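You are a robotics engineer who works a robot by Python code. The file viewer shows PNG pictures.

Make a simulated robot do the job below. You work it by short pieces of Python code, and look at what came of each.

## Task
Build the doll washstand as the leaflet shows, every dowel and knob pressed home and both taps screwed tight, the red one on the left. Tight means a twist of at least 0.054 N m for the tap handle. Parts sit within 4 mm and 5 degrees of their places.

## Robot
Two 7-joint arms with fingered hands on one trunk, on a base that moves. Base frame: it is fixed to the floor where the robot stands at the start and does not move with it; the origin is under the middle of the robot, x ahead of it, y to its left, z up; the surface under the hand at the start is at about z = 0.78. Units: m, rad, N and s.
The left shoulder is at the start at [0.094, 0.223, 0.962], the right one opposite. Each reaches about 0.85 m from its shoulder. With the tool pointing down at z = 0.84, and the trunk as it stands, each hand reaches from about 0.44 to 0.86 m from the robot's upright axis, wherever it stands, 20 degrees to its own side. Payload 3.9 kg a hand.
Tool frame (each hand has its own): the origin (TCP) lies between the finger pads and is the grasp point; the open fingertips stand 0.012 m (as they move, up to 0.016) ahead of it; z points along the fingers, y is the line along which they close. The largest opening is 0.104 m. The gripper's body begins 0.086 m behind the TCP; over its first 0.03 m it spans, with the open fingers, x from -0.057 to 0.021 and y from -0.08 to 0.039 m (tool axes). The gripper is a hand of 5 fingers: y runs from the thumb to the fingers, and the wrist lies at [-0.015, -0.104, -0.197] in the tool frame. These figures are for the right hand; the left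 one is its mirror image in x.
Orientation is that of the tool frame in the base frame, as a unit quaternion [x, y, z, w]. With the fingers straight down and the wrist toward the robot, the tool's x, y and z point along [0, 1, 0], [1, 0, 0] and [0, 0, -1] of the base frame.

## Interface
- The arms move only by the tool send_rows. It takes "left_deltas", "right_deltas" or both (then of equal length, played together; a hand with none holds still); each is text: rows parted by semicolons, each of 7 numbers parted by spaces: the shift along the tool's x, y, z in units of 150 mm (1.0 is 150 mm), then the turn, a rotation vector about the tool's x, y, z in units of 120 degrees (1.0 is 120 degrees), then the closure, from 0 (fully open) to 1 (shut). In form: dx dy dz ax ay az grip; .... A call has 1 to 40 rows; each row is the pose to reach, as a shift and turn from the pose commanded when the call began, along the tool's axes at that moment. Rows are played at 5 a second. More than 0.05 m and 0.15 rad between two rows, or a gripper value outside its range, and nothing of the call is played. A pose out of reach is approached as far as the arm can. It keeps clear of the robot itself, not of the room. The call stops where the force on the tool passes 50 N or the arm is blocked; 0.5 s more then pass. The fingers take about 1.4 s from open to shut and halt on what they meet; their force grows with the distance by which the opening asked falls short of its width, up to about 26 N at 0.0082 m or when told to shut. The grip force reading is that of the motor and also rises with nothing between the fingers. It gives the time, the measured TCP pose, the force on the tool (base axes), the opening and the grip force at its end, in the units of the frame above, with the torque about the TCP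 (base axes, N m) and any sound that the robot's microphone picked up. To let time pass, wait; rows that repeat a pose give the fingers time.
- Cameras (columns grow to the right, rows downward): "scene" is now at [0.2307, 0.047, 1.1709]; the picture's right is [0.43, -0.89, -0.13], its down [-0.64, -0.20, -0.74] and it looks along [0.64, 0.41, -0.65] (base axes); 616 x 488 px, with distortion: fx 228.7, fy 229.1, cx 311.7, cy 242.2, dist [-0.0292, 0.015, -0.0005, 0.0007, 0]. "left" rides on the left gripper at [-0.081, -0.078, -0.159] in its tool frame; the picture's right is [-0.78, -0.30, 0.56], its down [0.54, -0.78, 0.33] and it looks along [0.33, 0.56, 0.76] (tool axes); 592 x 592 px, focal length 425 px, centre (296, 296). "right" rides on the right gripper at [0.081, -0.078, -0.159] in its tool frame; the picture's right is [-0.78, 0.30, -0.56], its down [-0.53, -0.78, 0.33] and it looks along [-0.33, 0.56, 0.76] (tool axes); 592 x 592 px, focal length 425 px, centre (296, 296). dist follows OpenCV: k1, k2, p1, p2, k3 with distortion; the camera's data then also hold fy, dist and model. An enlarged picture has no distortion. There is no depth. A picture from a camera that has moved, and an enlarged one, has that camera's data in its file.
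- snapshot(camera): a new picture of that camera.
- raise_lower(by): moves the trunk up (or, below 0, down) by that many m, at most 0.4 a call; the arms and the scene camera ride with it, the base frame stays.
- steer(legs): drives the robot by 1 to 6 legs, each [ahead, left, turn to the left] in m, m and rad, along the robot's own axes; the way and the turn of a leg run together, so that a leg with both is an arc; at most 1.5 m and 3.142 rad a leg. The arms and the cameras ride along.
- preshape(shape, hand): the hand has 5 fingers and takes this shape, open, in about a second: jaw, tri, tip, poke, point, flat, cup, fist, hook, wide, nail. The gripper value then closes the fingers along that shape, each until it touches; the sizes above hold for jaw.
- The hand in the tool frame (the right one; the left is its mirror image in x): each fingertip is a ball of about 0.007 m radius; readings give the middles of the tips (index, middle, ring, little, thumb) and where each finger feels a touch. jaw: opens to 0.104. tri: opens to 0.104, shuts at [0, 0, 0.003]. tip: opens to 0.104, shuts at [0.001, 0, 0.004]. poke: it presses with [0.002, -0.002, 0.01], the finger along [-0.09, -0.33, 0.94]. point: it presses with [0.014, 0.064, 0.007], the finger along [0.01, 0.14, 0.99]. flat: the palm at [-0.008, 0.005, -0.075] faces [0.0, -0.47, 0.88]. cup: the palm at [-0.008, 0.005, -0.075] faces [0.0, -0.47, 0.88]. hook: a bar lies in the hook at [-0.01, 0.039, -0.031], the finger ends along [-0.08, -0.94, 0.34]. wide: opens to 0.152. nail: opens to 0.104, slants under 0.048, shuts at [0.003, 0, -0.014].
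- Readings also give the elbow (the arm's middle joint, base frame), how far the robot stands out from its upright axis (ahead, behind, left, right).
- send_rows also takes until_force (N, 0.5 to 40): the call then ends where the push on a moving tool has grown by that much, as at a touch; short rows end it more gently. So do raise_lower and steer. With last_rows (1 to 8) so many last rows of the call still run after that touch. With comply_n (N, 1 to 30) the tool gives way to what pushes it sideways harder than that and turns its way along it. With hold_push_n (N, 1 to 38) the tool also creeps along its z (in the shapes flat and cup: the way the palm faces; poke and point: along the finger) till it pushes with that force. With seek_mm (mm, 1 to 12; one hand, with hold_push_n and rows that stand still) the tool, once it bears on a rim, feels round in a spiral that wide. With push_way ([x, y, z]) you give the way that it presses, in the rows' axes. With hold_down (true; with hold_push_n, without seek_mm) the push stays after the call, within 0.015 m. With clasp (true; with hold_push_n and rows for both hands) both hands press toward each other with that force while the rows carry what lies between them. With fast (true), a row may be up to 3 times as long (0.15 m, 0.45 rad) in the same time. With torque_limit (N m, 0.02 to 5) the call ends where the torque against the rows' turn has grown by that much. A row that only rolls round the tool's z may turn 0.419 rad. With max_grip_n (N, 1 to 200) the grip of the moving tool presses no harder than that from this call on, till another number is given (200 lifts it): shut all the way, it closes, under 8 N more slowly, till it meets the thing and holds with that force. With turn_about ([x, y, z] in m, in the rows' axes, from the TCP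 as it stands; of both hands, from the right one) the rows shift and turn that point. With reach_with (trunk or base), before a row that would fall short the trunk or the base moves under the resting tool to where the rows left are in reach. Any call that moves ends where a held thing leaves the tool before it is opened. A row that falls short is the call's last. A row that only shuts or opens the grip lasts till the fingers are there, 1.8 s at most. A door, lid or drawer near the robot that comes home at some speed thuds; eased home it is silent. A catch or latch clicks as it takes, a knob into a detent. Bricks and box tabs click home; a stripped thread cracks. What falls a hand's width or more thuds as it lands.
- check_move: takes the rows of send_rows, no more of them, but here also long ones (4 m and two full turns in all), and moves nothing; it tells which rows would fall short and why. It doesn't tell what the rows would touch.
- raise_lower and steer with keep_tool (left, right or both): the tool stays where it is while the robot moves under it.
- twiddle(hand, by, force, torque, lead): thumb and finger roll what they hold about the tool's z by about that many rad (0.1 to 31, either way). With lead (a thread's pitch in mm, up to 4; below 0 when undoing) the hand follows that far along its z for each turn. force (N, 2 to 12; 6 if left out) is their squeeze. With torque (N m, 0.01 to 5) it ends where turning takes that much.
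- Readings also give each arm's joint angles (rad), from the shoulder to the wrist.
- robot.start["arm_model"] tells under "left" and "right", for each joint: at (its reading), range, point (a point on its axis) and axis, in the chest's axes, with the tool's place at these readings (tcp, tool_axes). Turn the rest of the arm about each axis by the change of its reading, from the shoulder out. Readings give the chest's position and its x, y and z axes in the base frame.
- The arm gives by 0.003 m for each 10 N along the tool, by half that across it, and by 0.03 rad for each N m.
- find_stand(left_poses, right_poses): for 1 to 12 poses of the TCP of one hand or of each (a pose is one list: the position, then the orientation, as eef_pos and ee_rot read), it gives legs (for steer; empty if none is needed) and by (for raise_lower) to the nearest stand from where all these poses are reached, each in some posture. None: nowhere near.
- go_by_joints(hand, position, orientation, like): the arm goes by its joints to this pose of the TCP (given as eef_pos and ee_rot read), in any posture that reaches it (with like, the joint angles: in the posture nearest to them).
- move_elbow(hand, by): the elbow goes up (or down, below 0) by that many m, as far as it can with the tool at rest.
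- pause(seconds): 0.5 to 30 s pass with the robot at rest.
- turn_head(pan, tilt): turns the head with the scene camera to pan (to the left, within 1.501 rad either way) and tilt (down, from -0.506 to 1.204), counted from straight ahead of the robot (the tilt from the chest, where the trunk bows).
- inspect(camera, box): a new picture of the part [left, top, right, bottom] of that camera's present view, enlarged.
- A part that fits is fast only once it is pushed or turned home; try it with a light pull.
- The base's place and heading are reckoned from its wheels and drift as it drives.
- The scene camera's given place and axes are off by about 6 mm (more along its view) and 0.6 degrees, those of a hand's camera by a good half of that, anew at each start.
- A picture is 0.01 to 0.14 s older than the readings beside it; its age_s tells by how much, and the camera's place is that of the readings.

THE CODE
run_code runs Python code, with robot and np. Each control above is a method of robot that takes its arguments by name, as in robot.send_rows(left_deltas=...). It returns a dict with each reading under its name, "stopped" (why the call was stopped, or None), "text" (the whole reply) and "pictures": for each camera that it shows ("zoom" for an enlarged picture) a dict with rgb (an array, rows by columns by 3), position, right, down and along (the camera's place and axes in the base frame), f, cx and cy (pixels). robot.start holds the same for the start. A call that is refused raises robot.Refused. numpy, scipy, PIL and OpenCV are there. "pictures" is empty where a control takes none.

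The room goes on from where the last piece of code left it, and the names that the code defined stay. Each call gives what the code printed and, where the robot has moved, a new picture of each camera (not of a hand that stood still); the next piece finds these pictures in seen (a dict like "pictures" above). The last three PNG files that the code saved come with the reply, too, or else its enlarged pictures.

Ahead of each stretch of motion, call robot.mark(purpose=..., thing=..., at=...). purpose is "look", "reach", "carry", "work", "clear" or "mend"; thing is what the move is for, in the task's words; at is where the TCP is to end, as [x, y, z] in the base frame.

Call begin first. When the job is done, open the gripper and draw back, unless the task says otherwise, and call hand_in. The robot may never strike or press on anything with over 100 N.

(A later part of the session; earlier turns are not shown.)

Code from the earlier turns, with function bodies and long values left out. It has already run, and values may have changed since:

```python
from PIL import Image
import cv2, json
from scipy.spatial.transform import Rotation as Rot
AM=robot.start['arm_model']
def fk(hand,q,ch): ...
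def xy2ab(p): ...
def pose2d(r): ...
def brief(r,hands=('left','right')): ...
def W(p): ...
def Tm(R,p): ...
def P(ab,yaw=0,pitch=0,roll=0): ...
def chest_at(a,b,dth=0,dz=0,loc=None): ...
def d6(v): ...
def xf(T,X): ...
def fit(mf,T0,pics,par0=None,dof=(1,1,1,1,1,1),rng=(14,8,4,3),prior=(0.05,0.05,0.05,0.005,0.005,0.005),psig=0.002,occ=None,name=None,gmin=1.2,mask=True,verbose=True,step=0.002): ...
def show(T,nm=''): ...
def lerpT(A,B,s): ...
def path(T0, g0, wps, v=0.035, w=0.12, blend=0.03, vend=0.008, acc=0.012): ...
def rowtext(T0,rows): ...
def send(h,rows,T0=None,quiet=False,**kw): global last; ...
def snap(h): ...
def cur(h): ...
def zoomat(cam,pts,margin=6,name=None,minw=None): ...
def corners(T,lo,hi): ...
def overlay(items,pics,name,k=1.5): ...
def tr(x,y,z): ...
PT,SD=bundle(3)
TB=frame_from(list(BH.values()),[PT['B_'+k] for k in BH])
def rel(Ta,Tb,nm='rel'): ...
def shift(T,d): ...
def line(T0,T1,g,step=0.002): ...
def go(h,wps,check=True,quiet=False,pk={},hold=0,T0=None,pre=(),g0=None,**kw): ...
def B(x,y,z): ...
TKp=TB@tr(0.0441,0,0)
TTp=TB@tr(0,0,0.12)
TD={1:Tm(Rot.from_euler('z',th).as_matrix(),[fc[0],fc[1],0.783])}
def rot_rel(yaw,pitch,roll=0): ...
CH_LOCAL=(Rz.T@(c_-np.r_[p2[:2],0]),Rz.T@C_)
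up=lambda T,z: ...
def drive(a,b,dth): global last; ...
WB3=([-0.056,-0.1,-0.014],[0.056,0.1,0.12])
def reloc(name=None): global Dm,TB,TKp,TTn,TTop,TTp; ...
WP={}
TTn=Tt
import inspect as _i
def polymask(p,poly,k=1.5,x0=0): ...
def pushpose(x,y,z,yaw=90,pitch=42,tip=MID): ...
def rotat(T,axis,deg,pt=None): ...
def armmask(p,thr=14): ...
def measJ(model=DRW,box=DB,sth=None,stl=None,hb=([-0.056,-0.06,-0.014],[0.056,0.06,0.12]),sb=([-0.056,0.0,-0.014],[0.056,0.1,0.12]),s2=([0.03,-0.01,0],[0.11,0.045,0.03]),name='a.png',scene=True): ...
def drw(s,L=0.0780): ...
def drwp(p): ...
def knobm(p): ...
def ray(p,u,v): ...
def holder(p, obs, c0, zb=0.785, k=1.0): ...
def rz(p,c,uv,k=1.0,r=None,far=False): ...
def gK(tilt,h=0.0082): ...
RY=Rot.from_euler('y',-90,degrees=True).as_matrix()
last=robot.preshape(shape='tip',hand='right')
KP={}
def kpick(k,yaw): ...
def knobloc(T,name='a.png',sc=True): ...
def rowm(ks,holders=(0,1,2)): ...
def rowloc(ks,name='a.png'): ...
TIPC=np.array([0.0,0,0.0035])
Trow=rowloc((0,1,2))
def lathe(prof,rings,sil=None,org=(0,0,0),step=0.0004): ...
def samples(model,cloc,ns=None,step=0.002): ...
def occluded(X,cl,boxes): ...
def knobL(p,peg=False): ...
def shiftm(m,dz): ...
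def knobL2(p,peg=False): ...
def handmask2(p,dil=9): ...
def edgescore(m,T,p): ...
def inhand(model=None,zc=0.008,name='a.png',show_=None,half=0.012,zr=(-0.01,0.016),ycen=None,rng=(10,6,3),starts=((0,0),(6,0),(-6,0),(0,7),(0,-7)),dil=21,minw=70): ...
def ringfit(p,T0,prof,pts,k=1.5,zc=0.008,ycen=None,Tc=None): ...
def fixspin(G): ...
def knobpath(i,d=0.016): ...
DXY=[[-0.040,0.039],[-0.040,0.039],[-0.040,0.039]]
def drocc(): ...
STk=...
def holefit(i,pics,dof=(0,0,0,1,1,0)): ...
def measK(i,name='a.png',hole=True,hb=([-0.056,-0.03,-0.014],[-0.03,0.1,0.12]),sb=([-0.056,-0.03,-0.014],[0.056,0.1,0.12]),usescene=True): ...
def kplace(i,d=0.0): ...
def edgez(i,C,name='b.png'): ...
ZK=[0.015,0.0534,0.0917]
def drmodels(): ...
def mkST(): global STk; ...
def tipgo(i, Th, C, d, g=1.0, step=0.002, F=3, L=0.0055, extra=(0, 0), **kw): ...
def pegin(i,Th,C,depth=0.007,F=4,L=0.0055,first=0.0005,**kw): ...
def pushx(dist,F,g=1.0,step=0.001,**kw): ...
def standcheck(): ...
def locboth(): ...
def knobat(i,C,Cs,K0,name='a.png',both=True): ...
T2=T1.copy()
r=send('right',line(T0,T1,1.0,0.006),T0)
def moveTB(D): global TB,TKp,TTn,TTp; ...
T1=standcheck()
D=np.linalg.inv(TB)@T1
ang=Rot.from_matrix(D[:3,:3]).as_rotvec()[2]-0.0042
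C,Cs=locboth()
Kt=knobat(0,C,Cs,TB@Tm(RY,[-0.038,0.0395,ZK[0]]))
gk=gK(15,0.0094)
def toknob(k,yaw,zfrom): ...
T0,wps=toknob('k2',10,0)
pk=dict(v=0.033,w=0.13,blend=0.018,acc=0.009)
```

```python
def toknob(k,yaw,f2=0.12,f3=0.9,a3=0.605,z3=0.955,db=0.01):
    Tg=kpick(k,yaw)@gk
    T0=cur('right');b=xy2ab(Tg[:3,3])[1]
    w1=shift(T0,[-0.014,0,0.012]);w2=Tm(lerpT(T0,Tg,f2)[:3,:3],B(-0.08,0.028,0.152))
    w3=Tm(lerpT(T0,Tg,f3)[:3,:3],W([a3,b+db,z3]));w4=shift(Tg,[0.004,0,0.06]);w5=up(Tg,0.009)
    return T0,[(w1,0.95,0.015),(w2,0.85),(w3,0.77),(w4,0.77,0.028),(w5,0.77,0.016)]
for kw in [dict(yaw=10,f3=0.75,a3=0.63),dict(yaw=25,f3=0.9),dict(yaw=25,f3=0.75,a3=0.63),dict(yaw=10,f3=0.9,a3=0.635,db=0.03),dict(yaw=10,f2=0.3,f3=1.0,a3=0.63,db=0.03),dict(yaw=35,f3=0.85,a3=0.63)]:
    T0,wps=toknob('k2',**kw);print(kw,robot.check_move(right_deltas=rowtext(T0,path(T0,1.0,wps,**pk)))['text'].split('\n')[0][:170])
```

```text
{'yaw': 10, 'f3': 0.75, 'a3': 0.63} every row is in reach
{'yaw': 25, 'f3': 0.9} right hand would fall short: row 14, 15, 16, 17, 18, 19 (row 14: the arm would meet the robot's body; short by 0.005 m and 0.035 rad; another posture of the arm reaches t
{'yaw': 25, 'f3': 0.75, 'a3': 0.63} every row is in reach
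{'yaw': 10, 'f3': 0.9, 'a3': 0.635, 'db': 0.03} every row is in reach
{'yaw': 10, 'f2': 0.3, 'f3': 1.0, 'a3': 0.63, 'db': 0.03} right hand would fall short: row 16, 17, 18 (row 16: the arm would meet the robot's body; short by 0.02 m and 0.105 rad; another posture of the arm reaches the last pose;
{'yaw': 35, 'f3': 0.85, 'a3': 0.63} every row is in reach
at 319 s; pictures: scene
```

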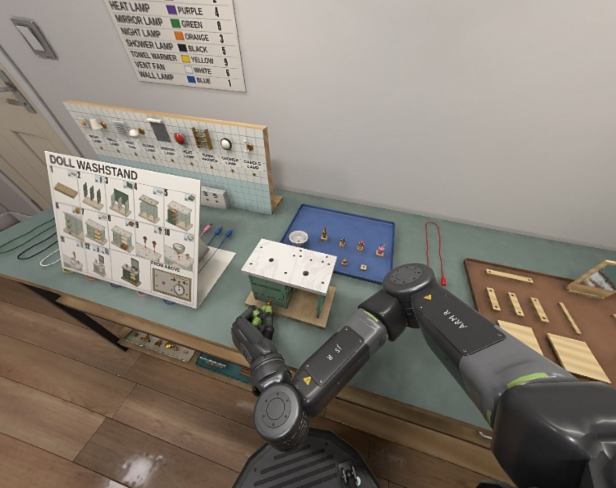

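```python
YAWK=12
T0,wps=toknob('k2',YAWK,f3=0.78,a3=0.638,db=0.02)
robot.mark(purpose='reach',thing='second knob',at=list(map(float,(kpick('k2',YAWK)@gk)[:3,3])))
r=go('right',wps,pk=pk);print(xy2ab(r['right_elbow']),r['right_fingertips'])
Trow=rowloc((1,2));KP['k2']=Trow@tr(0,0.055,0);D=rel(kpick('k2',YAWK),cur('right'));print('ball mid in knob frame',(xf(D,TIPC[None])[0]*1000).round(2))
```

```text
t 321.8 stopped: stopped in row 10 (right hand): the arm was blocked (forearm on something outside); the commanded pose is now the measured one base [-0.035, 0.3635, 0.782]
right pos [0.3042, 0.6385, 0.9572] ab [0.4527 0.5434 0.9572] q [0.069, 0.883, 0.102, 0.452] F [-0.4, 0.5, -0.1] M [-0.04, 0.01, 0.0] open 0.0193 gf 0.1 j [0.918, 0.119, -1.072, 2.389, -0.391, -2.009, -0.11]
  > right joints allow a turn about the tool's z of: [1.571, -0.349]
  > the right forearm leant on something, up to 51 N
  > hardest press of base, trunk or arm so far: 50 N
  > stops so far: 1
  > stopped in row 10 (right hand): the arm was blocked (forearm on something outside); the commanded pose is now the measured one
   rows 24 err mm [-180.5  117.3  141.8] mrad [-596. -942. -994.]
[0.4285 0.293  0.854 ] [[0.0012, 0.0155, 0.0037], [-0.0086, -0.0044, -0.0473], [-0.0256, -0.0063, -0.0567], [-0.0354, -0.0085, -0.0626], [-0.0002, -0.0173, 0.0026]]
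Traceback (most recent call last):
  File "code161", line 5, in <module>
    Trow=rowloc((1,2));KP['k2']=Trow@tr(0,0.055,0);D=rel(kpick('k2',YAWK),cur('right'));print('ball mid in knob frame',(xf(D,TIPC[None])[0]*1000).round(2))
  File "code136", line 7, in rowloc
    zz=[zoomat('right',xf(Trow@tr(0,0.055*i,0),np.array([[x,y,z] for x in(-0.012,0.012) for y in(-0.012,0.012) for z in(-0.008,0.016)])),minw=100) for i in range(3)]
        ~~~~~~^^^^^^^^^^^^^^^^^^^^^^^^^^^^^^^^^^^^^^^^^^^^^^^^^^^^^^^^^^^^^^^^^^^^^^^^^^^^^^^^^^^^^^^^^^^^^^^^^^^^^^^^^^^^^^^^^^^^^^^^^^^^^^^^^^^^
  File "code31", line 11, in zoomat
    return cal(zoom(cam,[max(0,lo[0]),max(0,lo[1]),min(W_,hi[0]),min(H_,hi[1])],name),cam)
               ~~~~^^^^^^^^^^^^^^^^^^^^^^^^^^^^^^^^^^^^^^^^^^^^^^^^^^^^^^^^^^^^^^^^^^
  File "code4", line 29, in zoom
    r=robot.inspect(camera=cam,box=[int(round(b)) for b in box]);p=r['pictures']['zoom']
Refused: 593 is not a number from 0 to 592
at 322 s; hardest press of base, trunk or arm so far: 50 N; pictures: scene, right
```

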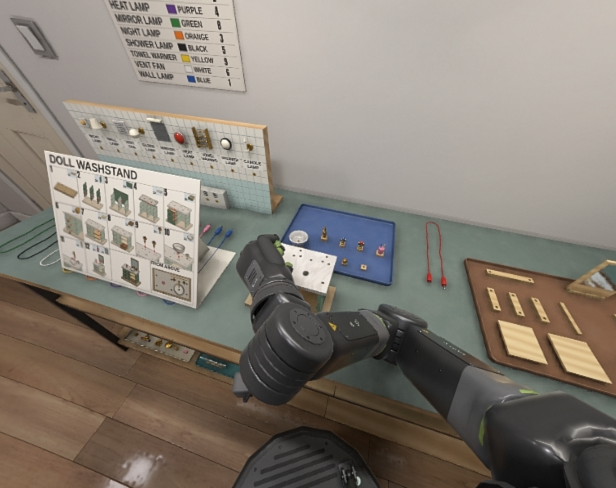

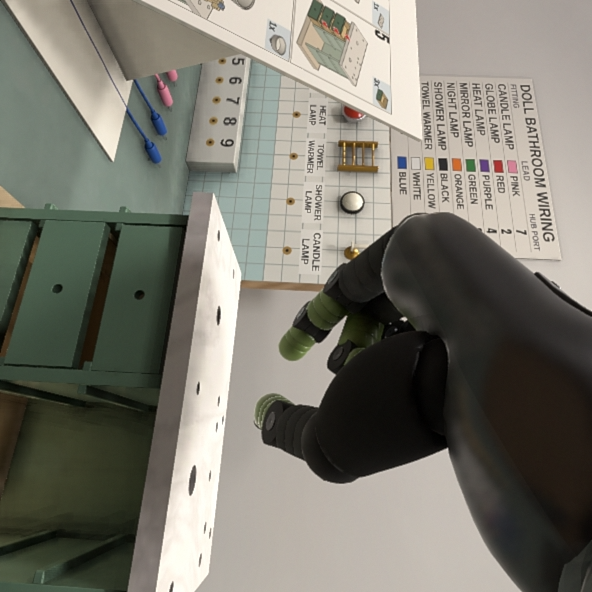

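```python
robot.mark(purpose='mend',thing='second knob',at=[float(x) for x in last['right_eef_pos']])
print(robot.start['arm_model']['right'])
last=robot.move_elbow(hand='right',by=0.22);brief(last,['right']);print(xy2ab(last['right_elbow']))
zs=zoomat('scene',[W([0.33,0.15,0.78]),W([0.55,0.15,0.78]),W([0.33,0.65,0.78]),W([0.55,0.65,0.92])],name='s.png')
```

```text
{'at': [2.51415, 0.03508, -1.12923, 1.45875, -1.62612, 2.00765, -1.73014], 'range': [[-1.15192, 2.96706], [-0.40143, 2.56563], [-2.56563, 2.56563], [0.03491, 2.51327], [-2.86234, 2.86234], [-2.00713, 2.00713], [-3.00197, 3.00197]], 'point': [[0.0384, -0.1559, -0.0001], [0.0384, -0.2254, -0.0003], [0.096, -0.229, 0.0793], [0.2237, -0.2194, 0.2706], [0.2108, -0.1357, 0.3216], [0.1571, 0.0479, 0.3971], [0.2018, 0.0481, 0.365]], 'axis': [[0.0007, -1.0, -0.0024], [0.8105, 0.002, -0.5858], [0.5855, -0.0366, 0.8099], [-0.7412, -0.4288, 0.5165], [-0.2608, 0.8929, 0.367], [-0.5766, 0.1608, -0.8011], [0.8119, 0.0034, -0.5837]], 'slides': [False, False, False, False, False, False, False], 'tcp': [0.3155, 0.0637, 0.2398], 'tool_axes': [[-0.0014, 1.0, 0.0037], [0.9548, 0.0003, 0.2972], [0.2971, 0.004, -0.9548]]}
t 322.3 stopped: None base [-0.0351, 0.3637, 0.782]
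right pos [0.3045, 0.6383, 0.9571] ab [0.453  0.5431 0.9571] q [0.069, 0.883, 0.102, 0.452] F [0.5, -0.6, -0.3] M [0.01, 0.02, -0.02] open 0.0193 gf 0.1 j [0.916, 0.12, -1.072, 2.391, -0.391, -2.009, -0.11]
  > right hand out of reach, approached as far as the arm can: row 1
  > hardest press of base, trunk or arm so far: 50 N
  > stops so far: 1
[0.4259 0.2943 0.8514]
at 322 s; hardest press of base, trunk or arm so far: 50 N; pictures: scene, s.png
```

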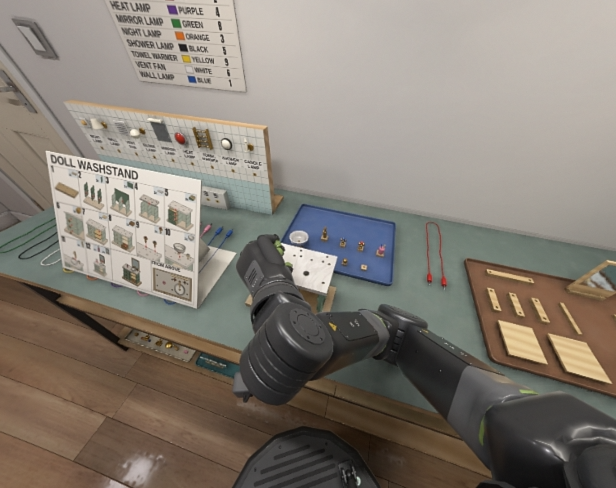

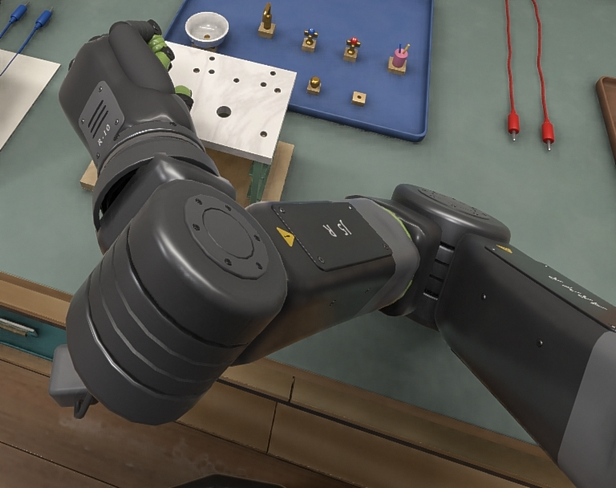

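```python
def chest_now(dz=0): return np.array(last['chest position'])+[0,0,dz],np.array(last['chest axes']).T
def ik0(T,ch,q,h='right',n=25):
    q=np.array(q,float)
    for it in range(n):
        t,R,p,a=fk(h,q,ch);e=np.r_[T[:3,3]-t,0.3*Rot.from_matrix(T[:3,:3]@R.T).as_rotvec()]
        if np.linalg.norm(e)<1e-5: break
        J=np.vstack([np.cross(a,t-p).T,0.3*a.T]);dq=J.T@np.linalg.solve(J@J.T+1e-6*np.eye(6),e);m=np.abs(dq).max()
        q=q+dq*min(1,0.25/m)
    return q,p,J if it else np.vstack([np.cross(a,t-p).T,0.3*a.T])
def family(T,ch,q0,h='right',n=45,ds=0.08):
    out=[]
    for sg in(1,-1):
        q,p,J=ik0(T,ch,q0,h,80);prev=None;L=[]
        for k in range(n):
            v=np.linalg.svd(J)[2][-1]
            if prev is None: v=v*sg*np.sign(v[2])
            elif v@prev<0: v=-v
            prev=v;L.append((q.copy(),p[3].copy()));q,p,J=ik0(T,ch,q+ds*v,h)
        out=out+L if sg==-1 else L[::-1][:-1]
    return out
RG=np.array(AM['right']['range'])
def famshow(T,ch,q0,every=4):
    for q,e in family(T,ch,q0)[::every]:
        m=np.minimum(q-RG[:,0],RG[:,1]-q);print('  elbow',xy2ab(e).round(3),'q',q.round(2),'margin %.2f j%d'%(m.min(),m.argmin()+1))
q0=np.array(last['right_joint angles']);ch=chest_now();t,R,p,a=fk('right',q0,ch);print(xy2ab(t),xy2ab(p[3]))
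T0=cur('right');famshow(T0,ch,q0)
print('knob pose, middle drawer');famshow(kplace(1,0.01)@gk,ch,[1.6,0,-2.2,2.16,0,-1.94,0.85])
```

```text
[0.4521 0.5392 0.9576] [0.4275 0.2933 0.8519]
  elbow [-0.027  0.411  1.026] q [-1.02 -1.18 -1.16  2.38 -0.64 -0.61 -1.84] margin -0.78 j2
  elbow [-0.022  0.407  0.996] q [-0.8  -1.14 -1.01  2.38 -0.71 -0.68 -1.7 ] margin -0.74 j2
  elbow [-0.011  0.401  0.959] q [-0.58 -1.07 -0.88  2.38 -0.78 -0.77 -1.56] margin -0.66 j2
  elbow [0.008 0.394 0.917] q [-0.38 -0.97 -0.78  2.38 -0.83 -0.88 -1.41] margin -0.56 j2
  elbow [0.04  0.383 0.873] q [-0.18 -0.84 -0.72  2.38 -0.87 -1.02 -1.26] margin -0.43 j2
  elbow [0.085 0.369 0.832] q [-0.01 -0.69 -0.69  2.38 -0.87 -1.18 -1.11] margin -0.29 j2
  elbow [0.14  0.354 0.801] q [ 0.15 -0.53 -0.71  2.38 -0.85 -1.35 -0.95] margin -0.13 j2
  elbow [0.202 0.339 0.784] q [ 0.31 -0.37 -0.74  2.38 -0.8  -1.52 -0.8 ] margin 0.03 j2
  elbow [0.266 0.325 0.782] q [ 0.46 -0.23 -0.8   2.38 -0.73 -1.67 -0.64] margin 0.13 j4
  elbow [0.327 0.312 0.794] q [ 0.61 -0.09 -0.88  2.38 -0.64 -1.81 -0.47] margin 0.13 j4
  elbow [0.381 0.302 0.819] q [ 0.76  0.02 -0.97  2.38 -0.52 -1.92 -0.29] margin 0.09 j6
  elbow [0.427 0.294 0.852] q [ 0.92  0.12 -1.08  2.38 -0.39 -2.   -0.11] margin 0.00 j6
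  elbow [0.464 0.289 0.891] q [ 1.07  0.19 -1.18  2.38 -0.25 -2.06  0.09] margin -0.05 j6
  elbow [0.491 0.287 0.935] q [ 1.23  0.24 -1.3   2.38 -0.1  -2.09  0.28] margin -0.08 j6
  elbow [0.511 0.286 0.981] q [ 1.39  0.27 -1.42  2.38  0.05 -2.1   0.48] margin -0.09 j6
  elbow [0.522 0.288 1.03 ] q [ 1.55  0.29 -1.55  2.38  0.2  -2.07  0.67] margin -0.07 j6
  elbow [0.524 0.292 1.081] q [ 1.72  0.28 -1.68  2.38  0.34 -2.03  0.86] margin -0.02 j6
  elbow [0.517 0.298 1.133] q [ 1.89  0.25 -1.81  2.38  0.47 -1.96  1.04] margin 0.05 j6
  elbow [0.499 0.306 1.186] q [ 2.07  0.2  -1.94  2.38  0.58 -1.86  1.21] margin 0.13 j4
  elbow [0.47  0.317 1.236] q [ 2.24  0.12 -2.06  2.38  0.68 -1.74  1.38] margin 0.13 j4
  elbow [0.428 0.33  1.281] q [ 2.41  0.02 -2.17  2.38  0.76 -1.61  1.54] margin 0.13 j4
  elbow [0.376 0.345 1.316] q [ 2.57 -0.1  -2.27  2.38  0.82 -1.45  1.69] margin 0.13 j4
  elbow [0.316 0.36  1.339] q [ 2.73 -0.24 -2.34  2.38  0.86 -1.28  1.84] margin 0.13 j4
knob pose, middle drawer
  elbow [0.096 0.243 0.774] q [-0.15 -0.28 -0.76  2.19 -0.94 -0.83 -1.  ] margin 0.12 j2
  elbow [0.153 0.228 0.756] q [-0.01 -0.14 -0.85  2.19 -0.95 -1.   -0.84] margin 0.26 j2
  elbow [0.215 0.22  0.75 ] q [ 0.15 -0.02 -0.96  2.19 -0.92 -1.17 -0.7 ] margin 0.32 j4
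  elbow [0.276 0.219 0.757] q [ 0.32  0.08 -1.09  2.19 -0.87 -1.33 -0.56] margin 0.32 j4
  elbow [0.334 0.224 0.774] q [ 0.49  0.16 -1.22  2.19 -0.81 -1.49 -0.42] margin 0.32 j4
  elbow [0.384 0.236 0.801] q [ 0.67  0.21 -1.37  2.19 -0.72 -1.62 -0.28] margin 0.32 j4
  elbow [0.425 0.252 0.835] q [ 0.85  0.23 -1.52  2.19 -0.62 -1.74 -0.13] margin 0.26 j6
  elbow [0.457 0.272 0.875] q [ 1.03  0.23 -1.66  2.19 -0.51 -1.84  0.03] margin 0.16 j6
  elbow [0.479 0.295 0.917] q [ 1.2   0.2  -1.8   2.19 -0.38 -1.92  0.2 ] margin 0.09 j6
  elbow [0.491 0.319 0.962] q [ 1.36  0.15 -1.93  2.19 -0.23 -1.97  0.38] margin 0.03 j6
  elbow [0.493 0.345 1.007] q [ 1.52  0.09 -2.05  2.19 -0.08 -2.    0.58] margin 0.01 j6
  elbow [0.485 0.371 1.051] q [ 1.66  0.   -2.16  2.19  0.08 -2.    0.77] margin 0.01 j6
  elbow [0.467 0.397 1.094] q [ 1.79 -0.1  -2.25  2.19  0.24 -1.97  0.97] margin 0.03 j6
  elbow [0.438 0.422 1.134] q [ 1.93 -0.21 -2.34  2.19  0.39 -1.91  1.16] margin 0.09 j6
  elbow [0.398 0.445 1.169] q [ 2.06 -0.35 -2.41  2.19  0.53 -1.83  1.34] margin 0.06 j2
  elbow [0.349 0.465 1.197] q [ 2.19 -0.49 -2.48  2.19  0.65 -1.71  1.52] margin -0.09 j2
  elbow [0.291 0.479 1.214] q [ 2.33 -0.65 -2.52  2.19  0.76 -1.57  1.68] margin -0.25 j2
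  elbow [0.229 0.487 1.219] q [ 2.49 -0.81 -2.54  2.19  0.84 -1.42  1.83] margin -0.41 j2
  elbow [0.169 0.488 1.212] q [ 2.66 -0.97 -2.52  2.19  0.9  -1.26  1.96] margin -0.57 j2
  elbow [0.119 0.483 1.196] q [ 2.87 -1.1  -2.44  2.19  0.93 -1.12  2.08] margin -0.70 j2
  elbow [0.081 0.475 1.178] q [ 3.1  -1.2  -2.31  2.19  0.95 -1.    2.18] margin -0.80 j2
  elbow [0.055 0.468 1.161] q [ 3.34 -1.26 -2.15  2.19  0.95 -0.92  2.26] margin -0.86 j2
  elbow [0.037 0.461 1.146] q [ 3.58 -1.3  -1.96  2.19  0.94 -0.85  2.32] margin -0.90 j2
at 322 s; hardest press of base, trunk or arm so far: 50 N; pictures: none, as the robot has not moved
```

```python
print(CH_LOCAL)
pl=pose2d(last);Rz=Rot.from_euler('z',pl[2]).as_matrix();ch=chest_now();LOCN=(Rz.T@(ch[0]-[pl[0],pl[1],0]),Rz.T@ch[1]);print(LOCN)
def best_high(T,ch,seed,zlo=0.99,zhi=1.17):
    fam=family(T,ch,seed,n=22,ds=0.13);out=[]
    for q,e in fam:
        t,R,_,_=fk('right',q,ch)
        if np.linalg.norm(t-T[:3,3])>0.002: continue
        if zlo<=e[2]<=zhi and q[2]<0 and q[0]>0.8 and q[0]<2.6: m=np.minimum(q-RG[:,0],RG[:,1]-q);out.append((m.min(),m.argmin()+1,e,q))
    return out
SEED=[1.7,0.4,-1.8,1.9,0.5,-1.4,0.8]
KEY={'k2':kpick('k2',12)@gk,'k1':kpick('k1',-5)@gk,'in1':kplace(1,0.02)@gk,'in2':kplace(2,0.025)@gk,'hi':Tm((kplace(2)@gk)[:3,:3],B(-0.08,0.03,0.155)),
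 'shelfpick':P([0.50,-0.093,0.80],90,35),'shelfin':Tm(TB[:3,:3]@rot_rel(90,35),B(-0.125,-0.039,0.085)),'baskpick':P([0.50,-0.217,0.80],90,35),'baskin':Tm(TB[:3,:3]@rot_rel(90,35),B(-0.11,-0.039,0.02)),
 'mirror':P([0.72,-0.2,0.895],0,0),'mirplace':Tm(TB[:3,:3]@rot_rel(0,0),B(0.044,-0.039,0.23)),'basin':P([0.672,0.574,0.815],30,0),'tap':P([0.70,0.445,0.812],45,0),'tapin':Tm(TB[:3,:3]@rot_rel(45,0),B(0.028,-0.014,0.14))}
for st in [(0.056,0.361,30),(-0.03,0.30,20),(-0.02,0.27,10),(-0.06,0.30,10),(-0.04,0.24,15),(0.0,0.22,10)]:
    ch_=chest_at(*st,loc=LOCN);s=''
    for k,T in KEY.items():
        o=best_high(T,ch_,SEED)
        s+=' %s %s'%(k,'--' if not o else '%.2f/%.2f(j%d)'%(min(x[0] for x in o),max(x[0] for x in o),min(o,key=lambda x:x[0])[1]))
    print(st,s)
```

```text
(array([0.0084, 0.0021, 1.0809]), array([[ 0.9908, -0.0001,  0.1356],
       [-0.0003,  1.    ,  0.0029],
       [-0.1356, -0.003 ,  0.9908]]))
(array([0.0099, 0.0002, 1.082 ]), array([[ 0.991 , -0.0001,  0.1335],
       [-0.0001,  1.    ,  0.0022],
       [-0.1335, -0.0021,  0.991 ]]))
(0.056, 0.361, 30)  k2 0.10/0.52(j3) k1 0.22/0.62(j3) in1 -0.02/0.10(j6) in2 -0.06/0.09(j6) hi -0.13/0.00(j6) shelfpick 0.08/0.26(j2) shelfin -0.08/-0.08(j4) baskpick 0.24/0.48(j2) baskin -0.01/-0.01(j4) mirror 0.39/0.78(j1) mirplace -0.52/0.01(j6) basin 0.25/0.88(j3) tap 0.16/0.90(j3) tapin 0.27/0.40(j6)
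(-0.03, 0.3, 20)  k2 0.14/0.92(j3) k1 -0.02/0.69(j3) in1 0.03/0.40(j2) in2 0.17/0.42(j2) hi 0.35/0.41(j2) shelfpick -0.10/0.54(j5) shelfin 0.36/0.36(j4) baskpick -0.21/0.46(j5) baskin 0.41/0.42(j3) mirror -0.91/0.57(j3) mirplace -0.10/0.26(j6) basin -- tap -0.61/0.65(j5) tapin 0.44/0.72(j6)
(-0.02, 0.27, 10)  k2 -0.22/0.56(j3) k1 -0.45/0.30(j3) in1 -0.24/0.15(j2) in2 -0.06/0.17(j2) hi 0.08/0.20(j2) shelfpick -0.07/0.56(j3) shelfin 0.38/0.44(j2) baskpick -0.03/0.34(j3) baskin 0.30/0.46(j2) mirror -0.81/0.58(j3) mirplace -0.36/0.20(j2) basin -- tap -- tapin 0.24/0.38(j2)
(-0.06, 0.3, 10)  k2 -0.32/0.56(j3) k1 -0.49/0.31(j3) in1 -0.13/0.27(j2) in2 0.06/0.30(j2) hi 0.20/0.33(j2) shelfpick -0.36/0.48(j3) shelfin 0.51/0.55(j2) baskpick -1.56/0.33(j5) baskin 0.42/0.59(j2) mirror -- mirplace -0.24/0.27(j2) basin -- tap -- tapin 0.28/0.44(j2)
(-0.04, 0.24, 15)  k2 -0.35/0.57(j3) k1 -0.51/0.28(j3) in1 -0.82/0.17(j2) in2 -0.07/0.20(j2) hi 0.11/0.23(j2) shelfpick 0.01/0.61(j3) shelfin 0.41/0.47(j2) baskpick 0.04/0.43(j5) baskin 0.33/0.48(j2) mirror -0.53/0.67(j3) mirplace -0.27/0.20(j2) basin -- tap -- tapin 0.20/0.39(j2)
(0.0, 0.22, 10)  k2 -0.33/0.43(j3) k1 -0.50/0.12(j3) in1 -0.75/-0.02(j2) in2 -0.29/0.01(j2) hi -0.07/0.03(j2) shelfpick -0.07/0.57(j3) shelfin 0.23/0.27(j2) baskpick 0.05/0.47(j3) baskin 0.11/0.30(j2) mirror -0.01/0.95(j3) mirplace -0.39/0.02(j2) basin -- tap -- tapin 0.03/0.22(j2)
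at 322 s; hardest press of base, trunk or arm so far: 50 N; pictures: none, as the robot has not moved
```

```python
for st in [(-0.03,0.31,30.4),(-0.06,0.293,30.4),(-0.05,0.36,25),(-0.07,0.35,30),(-0.06,0.33,25)]:
    ch_=chest_at(*st,loc=LOCN);print(st)
    for k in('k2','k1','in1','in2','hi'):
        o=best_high(KEY[k],ch_,SEED,0.93,1.22)
        print('  ',k,' '.join('%.2f:%.2f(j%d)'%(x[2][2],x[0],x[1]) for x in o[::2]),'elbow',xy2ab(o[len(o)//2][2]).round(2) if o else None)
```

```text
(-0.03, 0.31, 30.4)
   k2 0.94:0.77(j6) 0.96:0.84(j6) 0.99:0.91(j6) 1.02:0.93(j4) 1.04:0.93(j3) 1.07:0.73(j3) 1.10:0.54(j3) 1.13:0.36(j3) 1.15:0.18(j3) 1.18:0.01(j3) 1.20:-0.14(j3) 1.22:-0.27(j3) elbow [0.45 0.07 1.08]
   k1 0.94:0.59(j6) 0.97:0.64(j6) 1.00:0.71(j6) 1.03:0.78(j6) 1.06:0.83(j3) 1.09:0.64(j3) 1.11:0.46(j3) 1.14:0.28(j3) 1.17:0.11(j3) 1.19:-0.06(j3) 1.21:-0.22(j3) 1.22:-0.37(j3) elbow [0.45 0.15 1.1 ]
   in1 0.93:0.38(j6) 0.97:0.35(j6) 1.01:0.33(j6) 1.05:0.33(j6) 1.08:0.34(j6) 1.12:0.28(j3) 1.15:0.17(j3) 1.18:0.08(j3) 1.20:-0.01(j3) 1.21:-0.11(j2) 1.21:-0.25(j2) 1.21:-0.40(j2) 1.20:-0.55(j2) 1.17:-0.70(j2) elbow [0.35 0.36 1.17]
   in2 0.93:0.34(j6) 0.97:0.31(j6) 1.01:0.30(j6) 1.05:0.29(j6) 1.09:0.31(j6) 1.13:0.34(j6) 1.17:0.29(j3) 1.20:0.19(j3) elbow [0.42 0.29 1.09]
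   hi 0.95:0.26(j6) 0.99:0.24(j6) 1.03:0.24(j6) 1.07:0.25(j6) 1.12:0.28(j6) 1.16:0.32(j6) 1.20:0.38(j6) elbow [0.43 0.26 1.09]
(-0.06, 0.293, 30.4)
   k2 0.94:0.81(j6) 0.96:0.88(j6) 0.99:0.95(j6) 1.02:1.02(j6) 1.04:0.93(j3) 1.07:0.73(j3) 1.10:0.54(j3) 1.12:0.35(j3) 1.15:0.17(j3) 1.17:-0.01(j3) 1.19:-0.18(j3) 1.21:-0.33(j3) 1.21:-0.44(j3) 1.22:-0.49(j3) elbow [0.42 0.1  1.12]
   k1 0.94:0.64(j6) 0.96:0.68(j6) 0.99:0.74(j6) 1.01:0.81(j6) 1.04:0.88(j6) 1.07:0.73(j3) 1.10:0.54(j3) 1.12:0.36(j3) 1.15:0.18(j3) 1.17:0.01(j3) 1.18:-0.15(j3) 1.19:-0.31(j3) 1.20:-0.45(j3) 1.20:-0.56(j3) elbow [0.42 0.17 1.11]
   in1 0.94:0.50(j6) 0.97:0.46(j6) 1.01:0.45(j6) 1.05:0.44(j6) 1.09:0.39(j3) 1.12:0.27(j3) 1.15:0.16(j3) 1.18:0.05(j3) 1.20:-0.05(j3) 1.21:-0.14(j3) 1.21:-0.23(j3) 1.20:-0.37(j2) 1.19:-0.53(j2) 1.17:-0.67(j2) 1.14:-0.82(j2) elbow [0.31 0.35 1.18]
   in2 0.94:0.45(j6) 0.97:0.43(j6) 1.01:0.41(j6) 1.05:0.41(j6) 1.09:0.42(j6) 1.13:0.38(j3) 1.17:0.27(j3) 1.20:0.16(j3) elbow [0.39 0.26 1.09]
   hi 0.95:0.37(j6) 0.99:0.36(j6) 1.03:0.36(j6) 1.07:0.37(j6) 1.11:0.40(j6) 1.16:0.44(j6) 1.19:0.42(j3) elbow [0.4  0.24 1.09]
(-0.05, 0.36, 25)
   k2 0.94:0.83(j6) 0.97:0.91(j6) 0.99:0.99(j6) 1.02:1.02(j4) 1.05:0.91(j3) 1.07:0.72(j3) 1.10:0.52(j3) 1.13:0.34(j3) 1.15:0.16(j3) 1.18:-0.02(j3) 1.20:-0.17(j3) 1.21:-0.29(j3) 1.22:-0.37(j3) 1.22:-0.41(j3) elbow [0.41 0.1  1.11]
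   k1 0.93:0.64(j6) 0.96:0.69(j6) 0.99:0.76(j6) 1.01:0.83(j6) 1.04:0.90(j6) 1.07:0.72(j3) 1.10:0.53(j3) 1.13:0.35(j3) 1.15:0.18(j3) 1.18:0.00(j3) 1.20:-0.16(j3) 1.21:-0.32(j3) 1.22:-0.47(j3) 1.22:-0.61(j3) elbow [0.41 0.17 1.11]
   in1 0.93:0.47(j4) 0.97:0.44(j6) 1.01:0.41(j6) 1.05:0.40(j6) 1.09:0.36(j3) 1.12:0.25(j3) 1.15:0.14(j3) 1.18:0.05(j3) 1.20:-0.04(j3) 1.21:-0.12(j3) 1.22:-0.21(j2) 1.21:-0.36(j2) 1.20:-0.52(j2) 1.18:-0.68(j2) elbow [0.33 0.37 1.18]
   in2 0.93:0.40(j4) 0.97:0.40(j4) 1.01:0.38(j6) 1.05:0.38(j6) 1.10:0.38(j6) 1.13:0.36(j3) 1.17:0.26(j3) 1.20:0.16(j3) elbow [0.4  0.27 1.1 ]
   hi 0.95:0.31(j4) 0.99:0.31(j4) 1.03:0.31(j4) 1.07:0.31(j4) 1.12:0.31(j4) 1.16:0.31(j4) 1.20:0.31(j4) elbow [0.41 0.24 1.1 ]
(-0.07, 0.35, 30)
   k2 0.94:0.84(j6) 0.96:0.91(j6) 0.99:0.98(j6) 1.01:1.04(j4) 1.04:0.99(j3) 1.06:0.79(j3) 1.09:0.59(j3) 1.11:0.40(j3) 1.14:0.21(j3) 1.16:0.03(j3) 1.19:-0.14(j3) 1.20:-0.29(j3) 1.21:-0.39(j3) 1.22:-0.44(j3) 1.22:-0.47(j3) elbow [0.4  0.1  1.11]
   k1 0.94:0.66(j6) 0.97:0.72(j6) 0.99:0.78(j6) 1.02:0.85(j6) 1.05:0.89(j3) 1.07:0.70(j3) 1.10:0.51(j3) 1.13:0.33(j3) 1.15:0.15(j3) 1.18:-0.03(j3) 1.19:-0.19(j3) 1.21:-0.35(j3) 1.21:-0.51(j3) 1.21:-0.64(j3) elbow [0.41 0.17 1.11]
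   in1 0.94:0.47(j4) 0.98:0.45(j6) 1.01:0.43(j6) 1.05:0.41(j6) 1.09:0.35(j3) 1.12:0.22(j3) 1.15:0.11(j3) 1.18:0.01(j3) 1.20:-0.08(j3) 1.21:-0.17(j3) 1.22:-0.26(j3) 1.21:-0.34(j3) 1.20:-0.43(j2) 1.18:-0.59(j2) 1.15:-0.74(j2) elbow [0.33 0.37 1.18]
   in2 0.94:0.40(j4) 0.98:0.40(j4) 1.02:0.40(j6) 1.06:0.39(j6) 1.10:0.39(j6) 1.13:0.34(j3) 1.17:0.22(j3) 1.20:0.12(j3) elbow [0.4  0.27 1.1 ]
   hi 0.93:0.30(j4) 0.97:0.30(j4) 1.01:0.30(j4) 1.05:0.30(j4) 1.10:0.30(j4) 1.14:0.30(j4) 1.18:0.30(j4) 1.22:0.30(j4) elbow [0.41 0.24 1.08]
(-0.06, 0.33, 25)
   k2 0.94:0.83(j6) 0.96:0.90(j6) 0.99:0.98(j6) 1.02:1.05(j6) 1.04:0.93(j3) 1.07:0.73(j3) 1.10:0.54(j3) 1.12:0.35(j3) 1.15:0.17(j3) 1.17:-0.01(j3) 1.19:-0.18(j3) 1.21:-0.34(j3) 1.21:-0.45(j3) 1.21:-0.48(j3) elbow [0.4  0.11 1.12]
   k1 0.93:0.66(j6) 0.96:0.71(j6) 0.99:0.77(j6) 1.01:0.84(j6) 1.04:0.88(j2) 1.07:0.73(j3) 1.10:0.54(j3) 1.12:0.36(j3) 1.15:0.18(j3) 1.17:0.01(j3) 1.18:-0.15(j3) 1.19:-0.30(j3) 1.20:-0.44(j3) 1.20:-0.54(j3) elbow [0.4  0.17 1.11]
   in1 0.93:0.53(j6) 0.97:0.50(j6) 1.01:0.47(j6) 1.05:0.46(j6) 1.09:0.38(j3) 1.12:0.27(j3) 1.15:0.16(j3) 1.18:0.06(j3) 1.20:-0.04(j3) 1.21:-0.12(j3) 1.21:-0.25(j2) 1.21:-0.40(j2) 1.19:-0.55(j2) 1.17:-0.70(j2) 1.14:-0.85(j2) elbow [0.31 0.35 1.18]
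   in2 0.93:0.49(j6) 0.97:0.46(j6) 1.01:0.44(j6) 1.05:0.44(j6) 1.09:0.45(j6) 1.13:0.38(j3) 1.17:0.27(j3) 1.20:0.17(j3) elbow [0.39 0.26 1.09]
   hi 0.94:0.41(j6) 0.99:0.39(j6) 1.03:0.39(j6) 1.07:0.40(j6) 1.12:0.42(j4) 1.16:0.42(j4) 1.20:0.42(j3) elbow [0.4  0.23 1.09]
at 322 s; hardest press of base, trunk or arm so far: 50 N; pictures: none, as the robot has not moved
```

```python
for st,dz in [((-0.03,0.31,30.4),0.08),((-0.05,0.30,30.4),0.08),((-0.05,0.30,30.4),0.05)]:
    ch_=chest_at(*st,dz=dz,loc=LOCN);print(st,dz)
    for k in('k2','k1','in1','in2','hi'):
        o=best_high(KEY[k],ch_,SEED,0.93,1.3)
        print('  ',k,' '.join('%.2f:%.2f(j%d)'%(x[2][2],x[0],x[1]) for x in o[::2][:9]),'elbow',xy2ab(o[len(o)//3][2]).round(2) if o else None)
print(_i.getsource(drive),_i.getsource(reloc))
```

```text
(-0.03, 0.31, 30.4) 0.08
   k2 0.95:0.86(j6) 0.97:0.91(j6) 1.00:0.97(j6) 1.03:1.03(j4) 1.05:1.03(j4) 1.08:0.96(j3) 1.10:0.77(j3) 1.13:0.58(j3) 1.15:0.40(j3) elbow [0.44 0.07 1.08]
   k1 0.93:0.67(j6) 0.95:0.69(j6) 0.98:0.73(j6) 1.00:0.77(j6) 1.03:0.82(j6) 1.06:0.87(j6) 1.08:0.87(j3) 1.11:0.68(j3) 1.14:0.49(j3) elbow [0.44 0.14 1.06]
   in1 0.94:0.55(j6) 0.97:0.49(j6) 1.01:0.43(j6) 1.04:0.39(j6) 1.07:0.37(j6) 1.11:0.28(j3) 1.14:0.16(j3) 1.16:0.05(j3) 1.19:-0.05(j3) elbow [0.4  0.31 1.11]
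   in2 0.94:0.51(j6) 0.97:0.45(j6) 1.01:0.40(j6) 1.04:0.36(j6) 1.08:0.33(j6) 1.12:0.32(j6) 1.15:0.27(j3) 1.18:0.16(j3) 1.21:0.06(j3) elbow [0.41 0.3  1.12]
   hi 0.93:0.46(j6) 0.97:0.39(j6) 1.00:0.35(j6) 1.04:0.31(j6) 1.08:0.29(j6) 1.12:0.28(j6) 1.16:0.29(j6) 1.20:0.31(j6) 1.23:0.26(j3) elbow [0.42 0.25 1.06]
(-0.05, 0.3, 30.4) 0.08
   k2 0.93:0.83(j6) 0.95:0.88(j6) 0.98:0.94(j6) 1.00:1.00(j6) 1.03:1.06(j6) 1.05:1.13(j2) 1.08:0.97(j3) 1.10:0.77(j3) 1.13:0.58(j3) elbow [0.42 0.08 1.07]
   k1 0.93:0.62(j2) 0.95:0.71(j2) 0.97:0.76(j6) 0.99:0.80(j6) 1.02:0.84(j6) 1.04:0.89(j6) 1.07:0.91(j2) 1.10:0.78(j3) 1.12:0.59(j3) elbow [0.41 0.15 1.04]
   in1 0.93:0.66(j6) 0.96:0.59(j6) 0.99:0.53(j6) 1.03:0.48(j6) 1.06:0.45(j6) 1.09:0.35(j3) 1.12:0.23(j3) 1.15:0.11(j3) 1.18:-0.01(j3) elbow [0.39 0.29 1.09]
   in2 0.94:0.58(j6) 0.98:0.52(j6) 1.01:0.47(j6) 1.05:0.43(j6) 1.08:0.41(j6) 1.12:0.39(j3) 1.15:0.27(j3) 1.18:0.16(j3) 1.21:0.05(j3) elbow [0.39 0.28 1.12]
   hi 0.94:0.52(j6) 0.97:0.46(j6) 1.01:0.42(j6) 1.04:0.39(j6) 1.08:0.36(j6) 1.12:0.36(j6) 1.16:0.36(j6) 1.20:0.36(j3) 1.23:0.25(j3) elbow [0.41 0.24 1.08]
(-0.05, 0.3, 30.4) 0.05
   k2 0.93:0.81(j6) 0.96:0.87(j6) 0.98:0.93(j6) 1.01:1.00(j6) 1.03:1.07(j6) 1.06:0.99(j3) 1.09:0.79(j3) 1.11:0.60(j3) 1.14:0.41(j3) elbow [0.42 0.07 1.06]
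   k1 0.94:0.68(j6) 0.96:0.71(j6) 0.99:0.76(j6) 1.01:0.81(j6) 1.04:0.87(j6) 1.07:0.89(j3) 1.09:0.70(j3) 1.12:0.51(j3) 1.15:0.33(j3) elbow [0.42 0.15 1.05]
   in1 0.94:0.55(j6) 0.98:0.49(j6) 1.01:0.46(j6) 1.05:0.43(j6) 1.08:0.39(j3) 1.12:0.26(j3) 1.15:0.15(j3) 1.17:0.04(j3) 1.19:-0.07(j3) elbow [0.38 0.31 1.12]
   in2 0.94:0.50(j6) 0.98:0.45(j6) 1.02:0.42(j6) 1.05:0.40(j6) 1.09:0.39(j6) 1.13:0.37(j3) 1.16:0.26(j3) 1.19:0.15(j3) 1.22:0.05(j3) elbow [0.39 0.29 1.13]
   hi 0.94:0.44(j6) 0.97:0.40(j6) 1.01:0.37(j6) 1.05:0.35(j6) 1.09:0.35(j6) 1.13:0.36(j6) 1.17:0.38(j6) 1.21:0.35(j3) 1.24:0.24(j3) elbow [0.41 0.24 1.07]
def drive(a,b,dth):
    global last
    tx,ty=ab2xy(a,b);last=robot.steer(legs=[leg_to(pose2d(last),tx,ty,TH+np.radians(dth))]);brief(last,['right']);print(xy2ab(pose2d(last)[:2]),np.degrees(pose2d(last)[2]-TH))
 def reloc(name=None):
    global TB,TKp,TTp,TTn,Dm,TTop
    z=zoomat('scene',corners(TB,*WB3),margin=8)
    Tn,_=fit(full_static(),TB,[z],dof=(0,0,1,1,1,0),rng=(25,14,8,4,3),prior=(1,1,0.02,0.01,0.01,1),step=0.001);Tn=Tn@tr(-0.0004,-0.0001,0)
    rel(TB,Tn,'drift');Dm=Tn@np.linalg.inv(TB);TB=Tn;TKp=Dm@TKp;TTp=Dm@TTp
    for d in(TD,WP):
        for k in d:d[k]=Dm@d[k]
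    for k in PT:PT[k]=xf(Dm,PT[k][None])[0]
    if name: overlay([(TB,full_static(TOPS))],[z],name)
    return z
at 322 s; hardest press of base, trunk or arm so far: 50 N; pictures: none, as the robot has not moved
```

```python
last=robot.raise_lower(by=0.07);brief(last,['right']);print(xy2ab(last['right_elbow']))
last=robot.steer(legs=[[-0.125,0,0]]);brief(last,['right']);print(xy2ab(last['right_elbow']),xy2ab(pose2d(last)[:2]))
ps=snap('scene');Image.fromarray(cv2.resize(ps['rgb'],None,fx=2,fy=2,interpolation=cv2.INTER_CUBIC)).save('s.png')
```

```text
t 323.8 stopped: None base [-0.0351, 0.3637, 0.782]
right pos [0.3047, 0.6372, 1.0259] ab [0.4529 0.542  1.0259] q [0.068, 0.884, 0.101, 0.452] F [-0.9, 0.0, -0.3] M [-0.01, 0.02, 0.01] open 0.0193 gf 0.0 j [0.621, -0.003, -0.883, 2.332, -0.522, -1.81, -0.361]
  > hardest press of base, trunk or arm so far: 50 N
  > stops so far: 1
[0.3459 0.2867 0.8803]
t 325.8 stopped: None base [-0.1241, 0.277, 0.781]
right pos [0.2151, 0.548, 1.0264] ab [0.344  0.4777 1.0264] q [0.069, 0.884, 0.101, 0.452] F [-1.0, 0.7, -0.7] M [0.0, -0.01, -0.02] open 0.0193 gf 0.0 j [0.623, -0.003, -0.885, 2.334, -0.524, -1.81, -0.36]
  > hardest press of base, trunk or arm so far: 50 N
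  > stops so far: 1
[0.2383 0.2268 0.8854] [-0.0517  0.2991]
at 326 s; hardest press of base, trunk or arm so far: 50 N; pictures: scene, right, left, s.png
```

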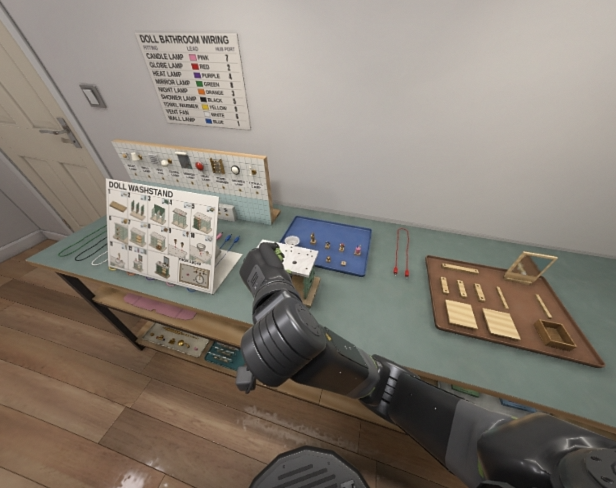

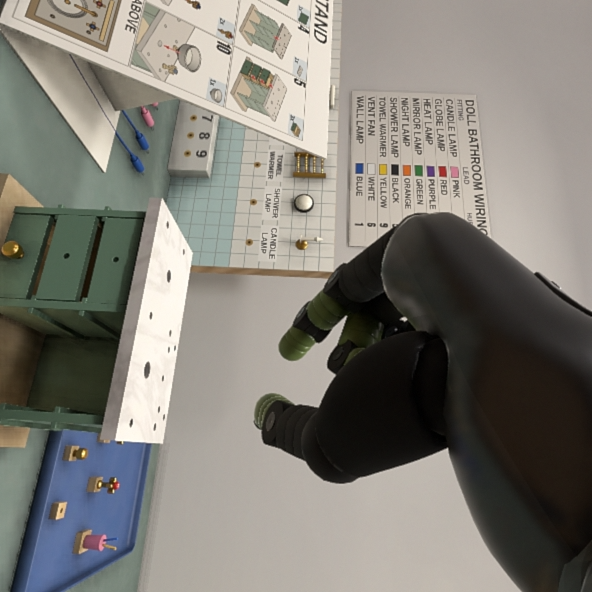

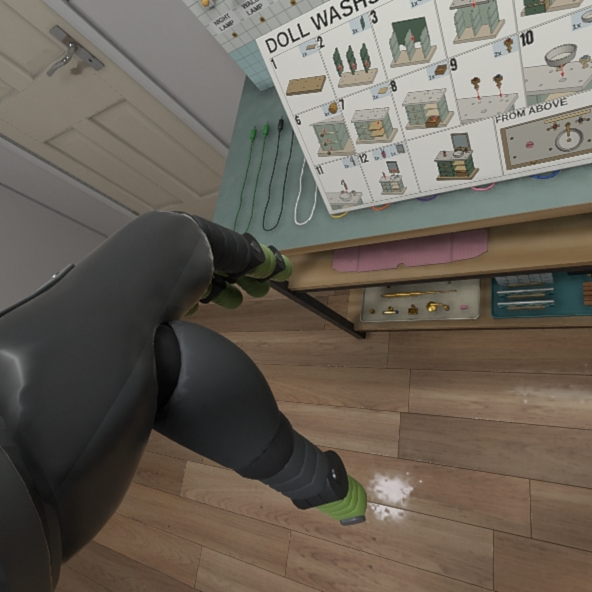

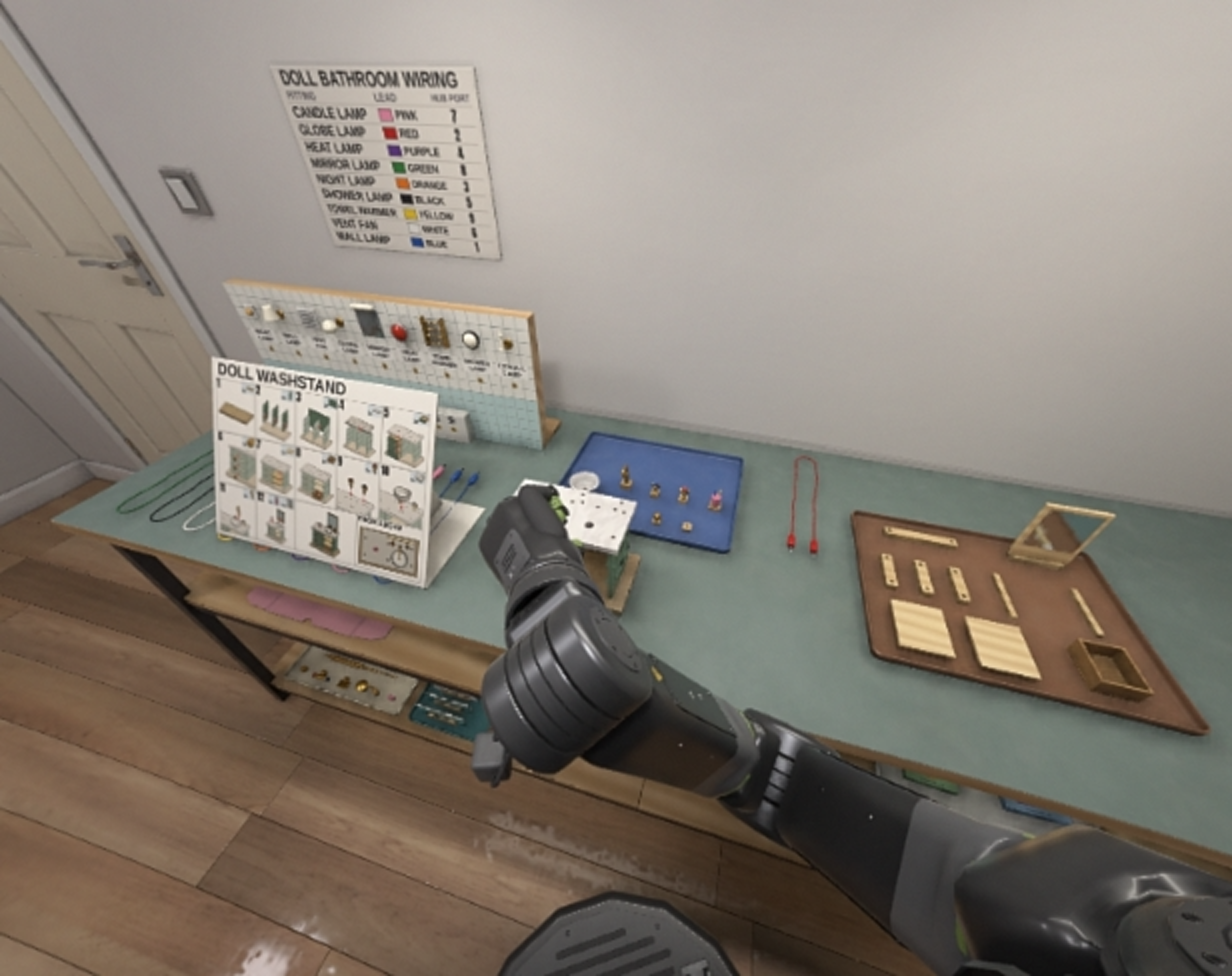

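```python
def reloc2(name='a.png',cam='scene'):
    global TB,TKp,TTp,TTn,Trow
    z=armmask(zoomat(cam,corners(TB,*WB3),margin=8)) if cam=='scene' else zoomat(cam,corners(TB,*WB3),margin=8)
    Tn,_=fit(STk,TB,[z],dof=(0,0,1,1,1,0),rng=(25,14,8,4,3),prior=(1,1,0.02,0.01,0.01,1),step=0.001)
    rel(TB,Tn,'drift');overlay([(Tn,STk)],[z],name);return Tn@np.linalg.inv(TB)
def applyD(Dm):
    global TB,TKp,TTp,TTn,Trow
    TB=Dm@TB;TKp=Dm@TKp;TTp=Dm@TTp;TTn=Dm@TTn;Trow=Dm@Trow
    for d in(TD,WP,KP):
        for k in d:d[k]=Dm@d[k]
    for k in PT:PT[k]=xf(Dm,PT[k][None])[0]
Dm=reloc2('a.png','right')
ch=chest_now();q0=np.array(last['right_joint angles'])
Tg=kpick('k2',YAWK)@gk
Tt=Tm(lerpT(cur('right'),Tg,0.9)[:3,:3],W([0.62,0.44,0.975]))
for q,e in family(Tt,ch,SEED,n=14,ds=0.13)[::2]:
    m=np.minimum(q-RG[:,0],RG[:,1]-q);print(xy2ab(e).round(3),q.round(2),'%.2f'%m.min())
```

```text
fit n [1983] med [0.3] moved [ 0.   0.   0.3 -0.1 -0.9  0. ] sd [0.   0.   0.5  0.03 0.02 0.  ] par []
drift mm [-0.09 -0.88  0.  ] deg [0.   0.   0.02]
[0.355 0.181 0.978] [ 0.99  0.27 -0.32  1.45  0.28 -1.57  0.55] 0.44
[0.37  0.154 0.994] [ 1.04  0.37 -0.47  1.45  0.41 -1.53  0.67] 0.48
[0.383 0.131 1.016] [ 1.1   0.47 -0.63  1.45  0.53 -1.47  0.77] 0.54
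[0.393 0.113 1.04 ] [ 1.18  0.55 -0.8   1.45  0.64 -1.41  0.87] 0.60
[0.401 0.098 1.066] [ 1.28  0.62 -0.98  1.45  0.74 -1.34  0.96] 0.67
[0.406 0.088 1.094] [ 1.38  0.66 -1.16  1.45  0.83 -1.26  1.04] 0.74
[0.409 0.081 1.122] [ 1.5   0.69 -1.35  1.45  0.91 -1.18  1.11] 0.82
[0.41  0.079 1.15 ] [ 1.62  0.7  -1.54  1.45  0.99 -1.1   1.17] 0.90
[0.409 0.08  1.178] [ 1.74  0.7  -1.73  1.45  1.07 -1.02  1.23] 0.84
[0.406 0.084 1.206] [ 1.86  0.68 -1.92  1.45  1.15 -0.93  1.28] 0.65
[0.401 0.093 1.234] [ 1.97  0.63 -2.1   1.45  1.22 -0.83  1.34] 0.46
[0.393 0.106 1.261] [ 2.07  0.57 -2.28  1.45  1.31 -0.72  1.38] 0.28
[0.383 0.123 1.287] [ 2.16  0.5  -2.46  1.45  1.4  -0.61  1.42] 0.11
[0.37  0.145 1.309] [ 2.23  0.4  -2.63  1.45  1.5  -0.49  1.45] -0.06
at 326 s; hardest press of base, trunk or arm so far: 50 N; pictures: a.png
```

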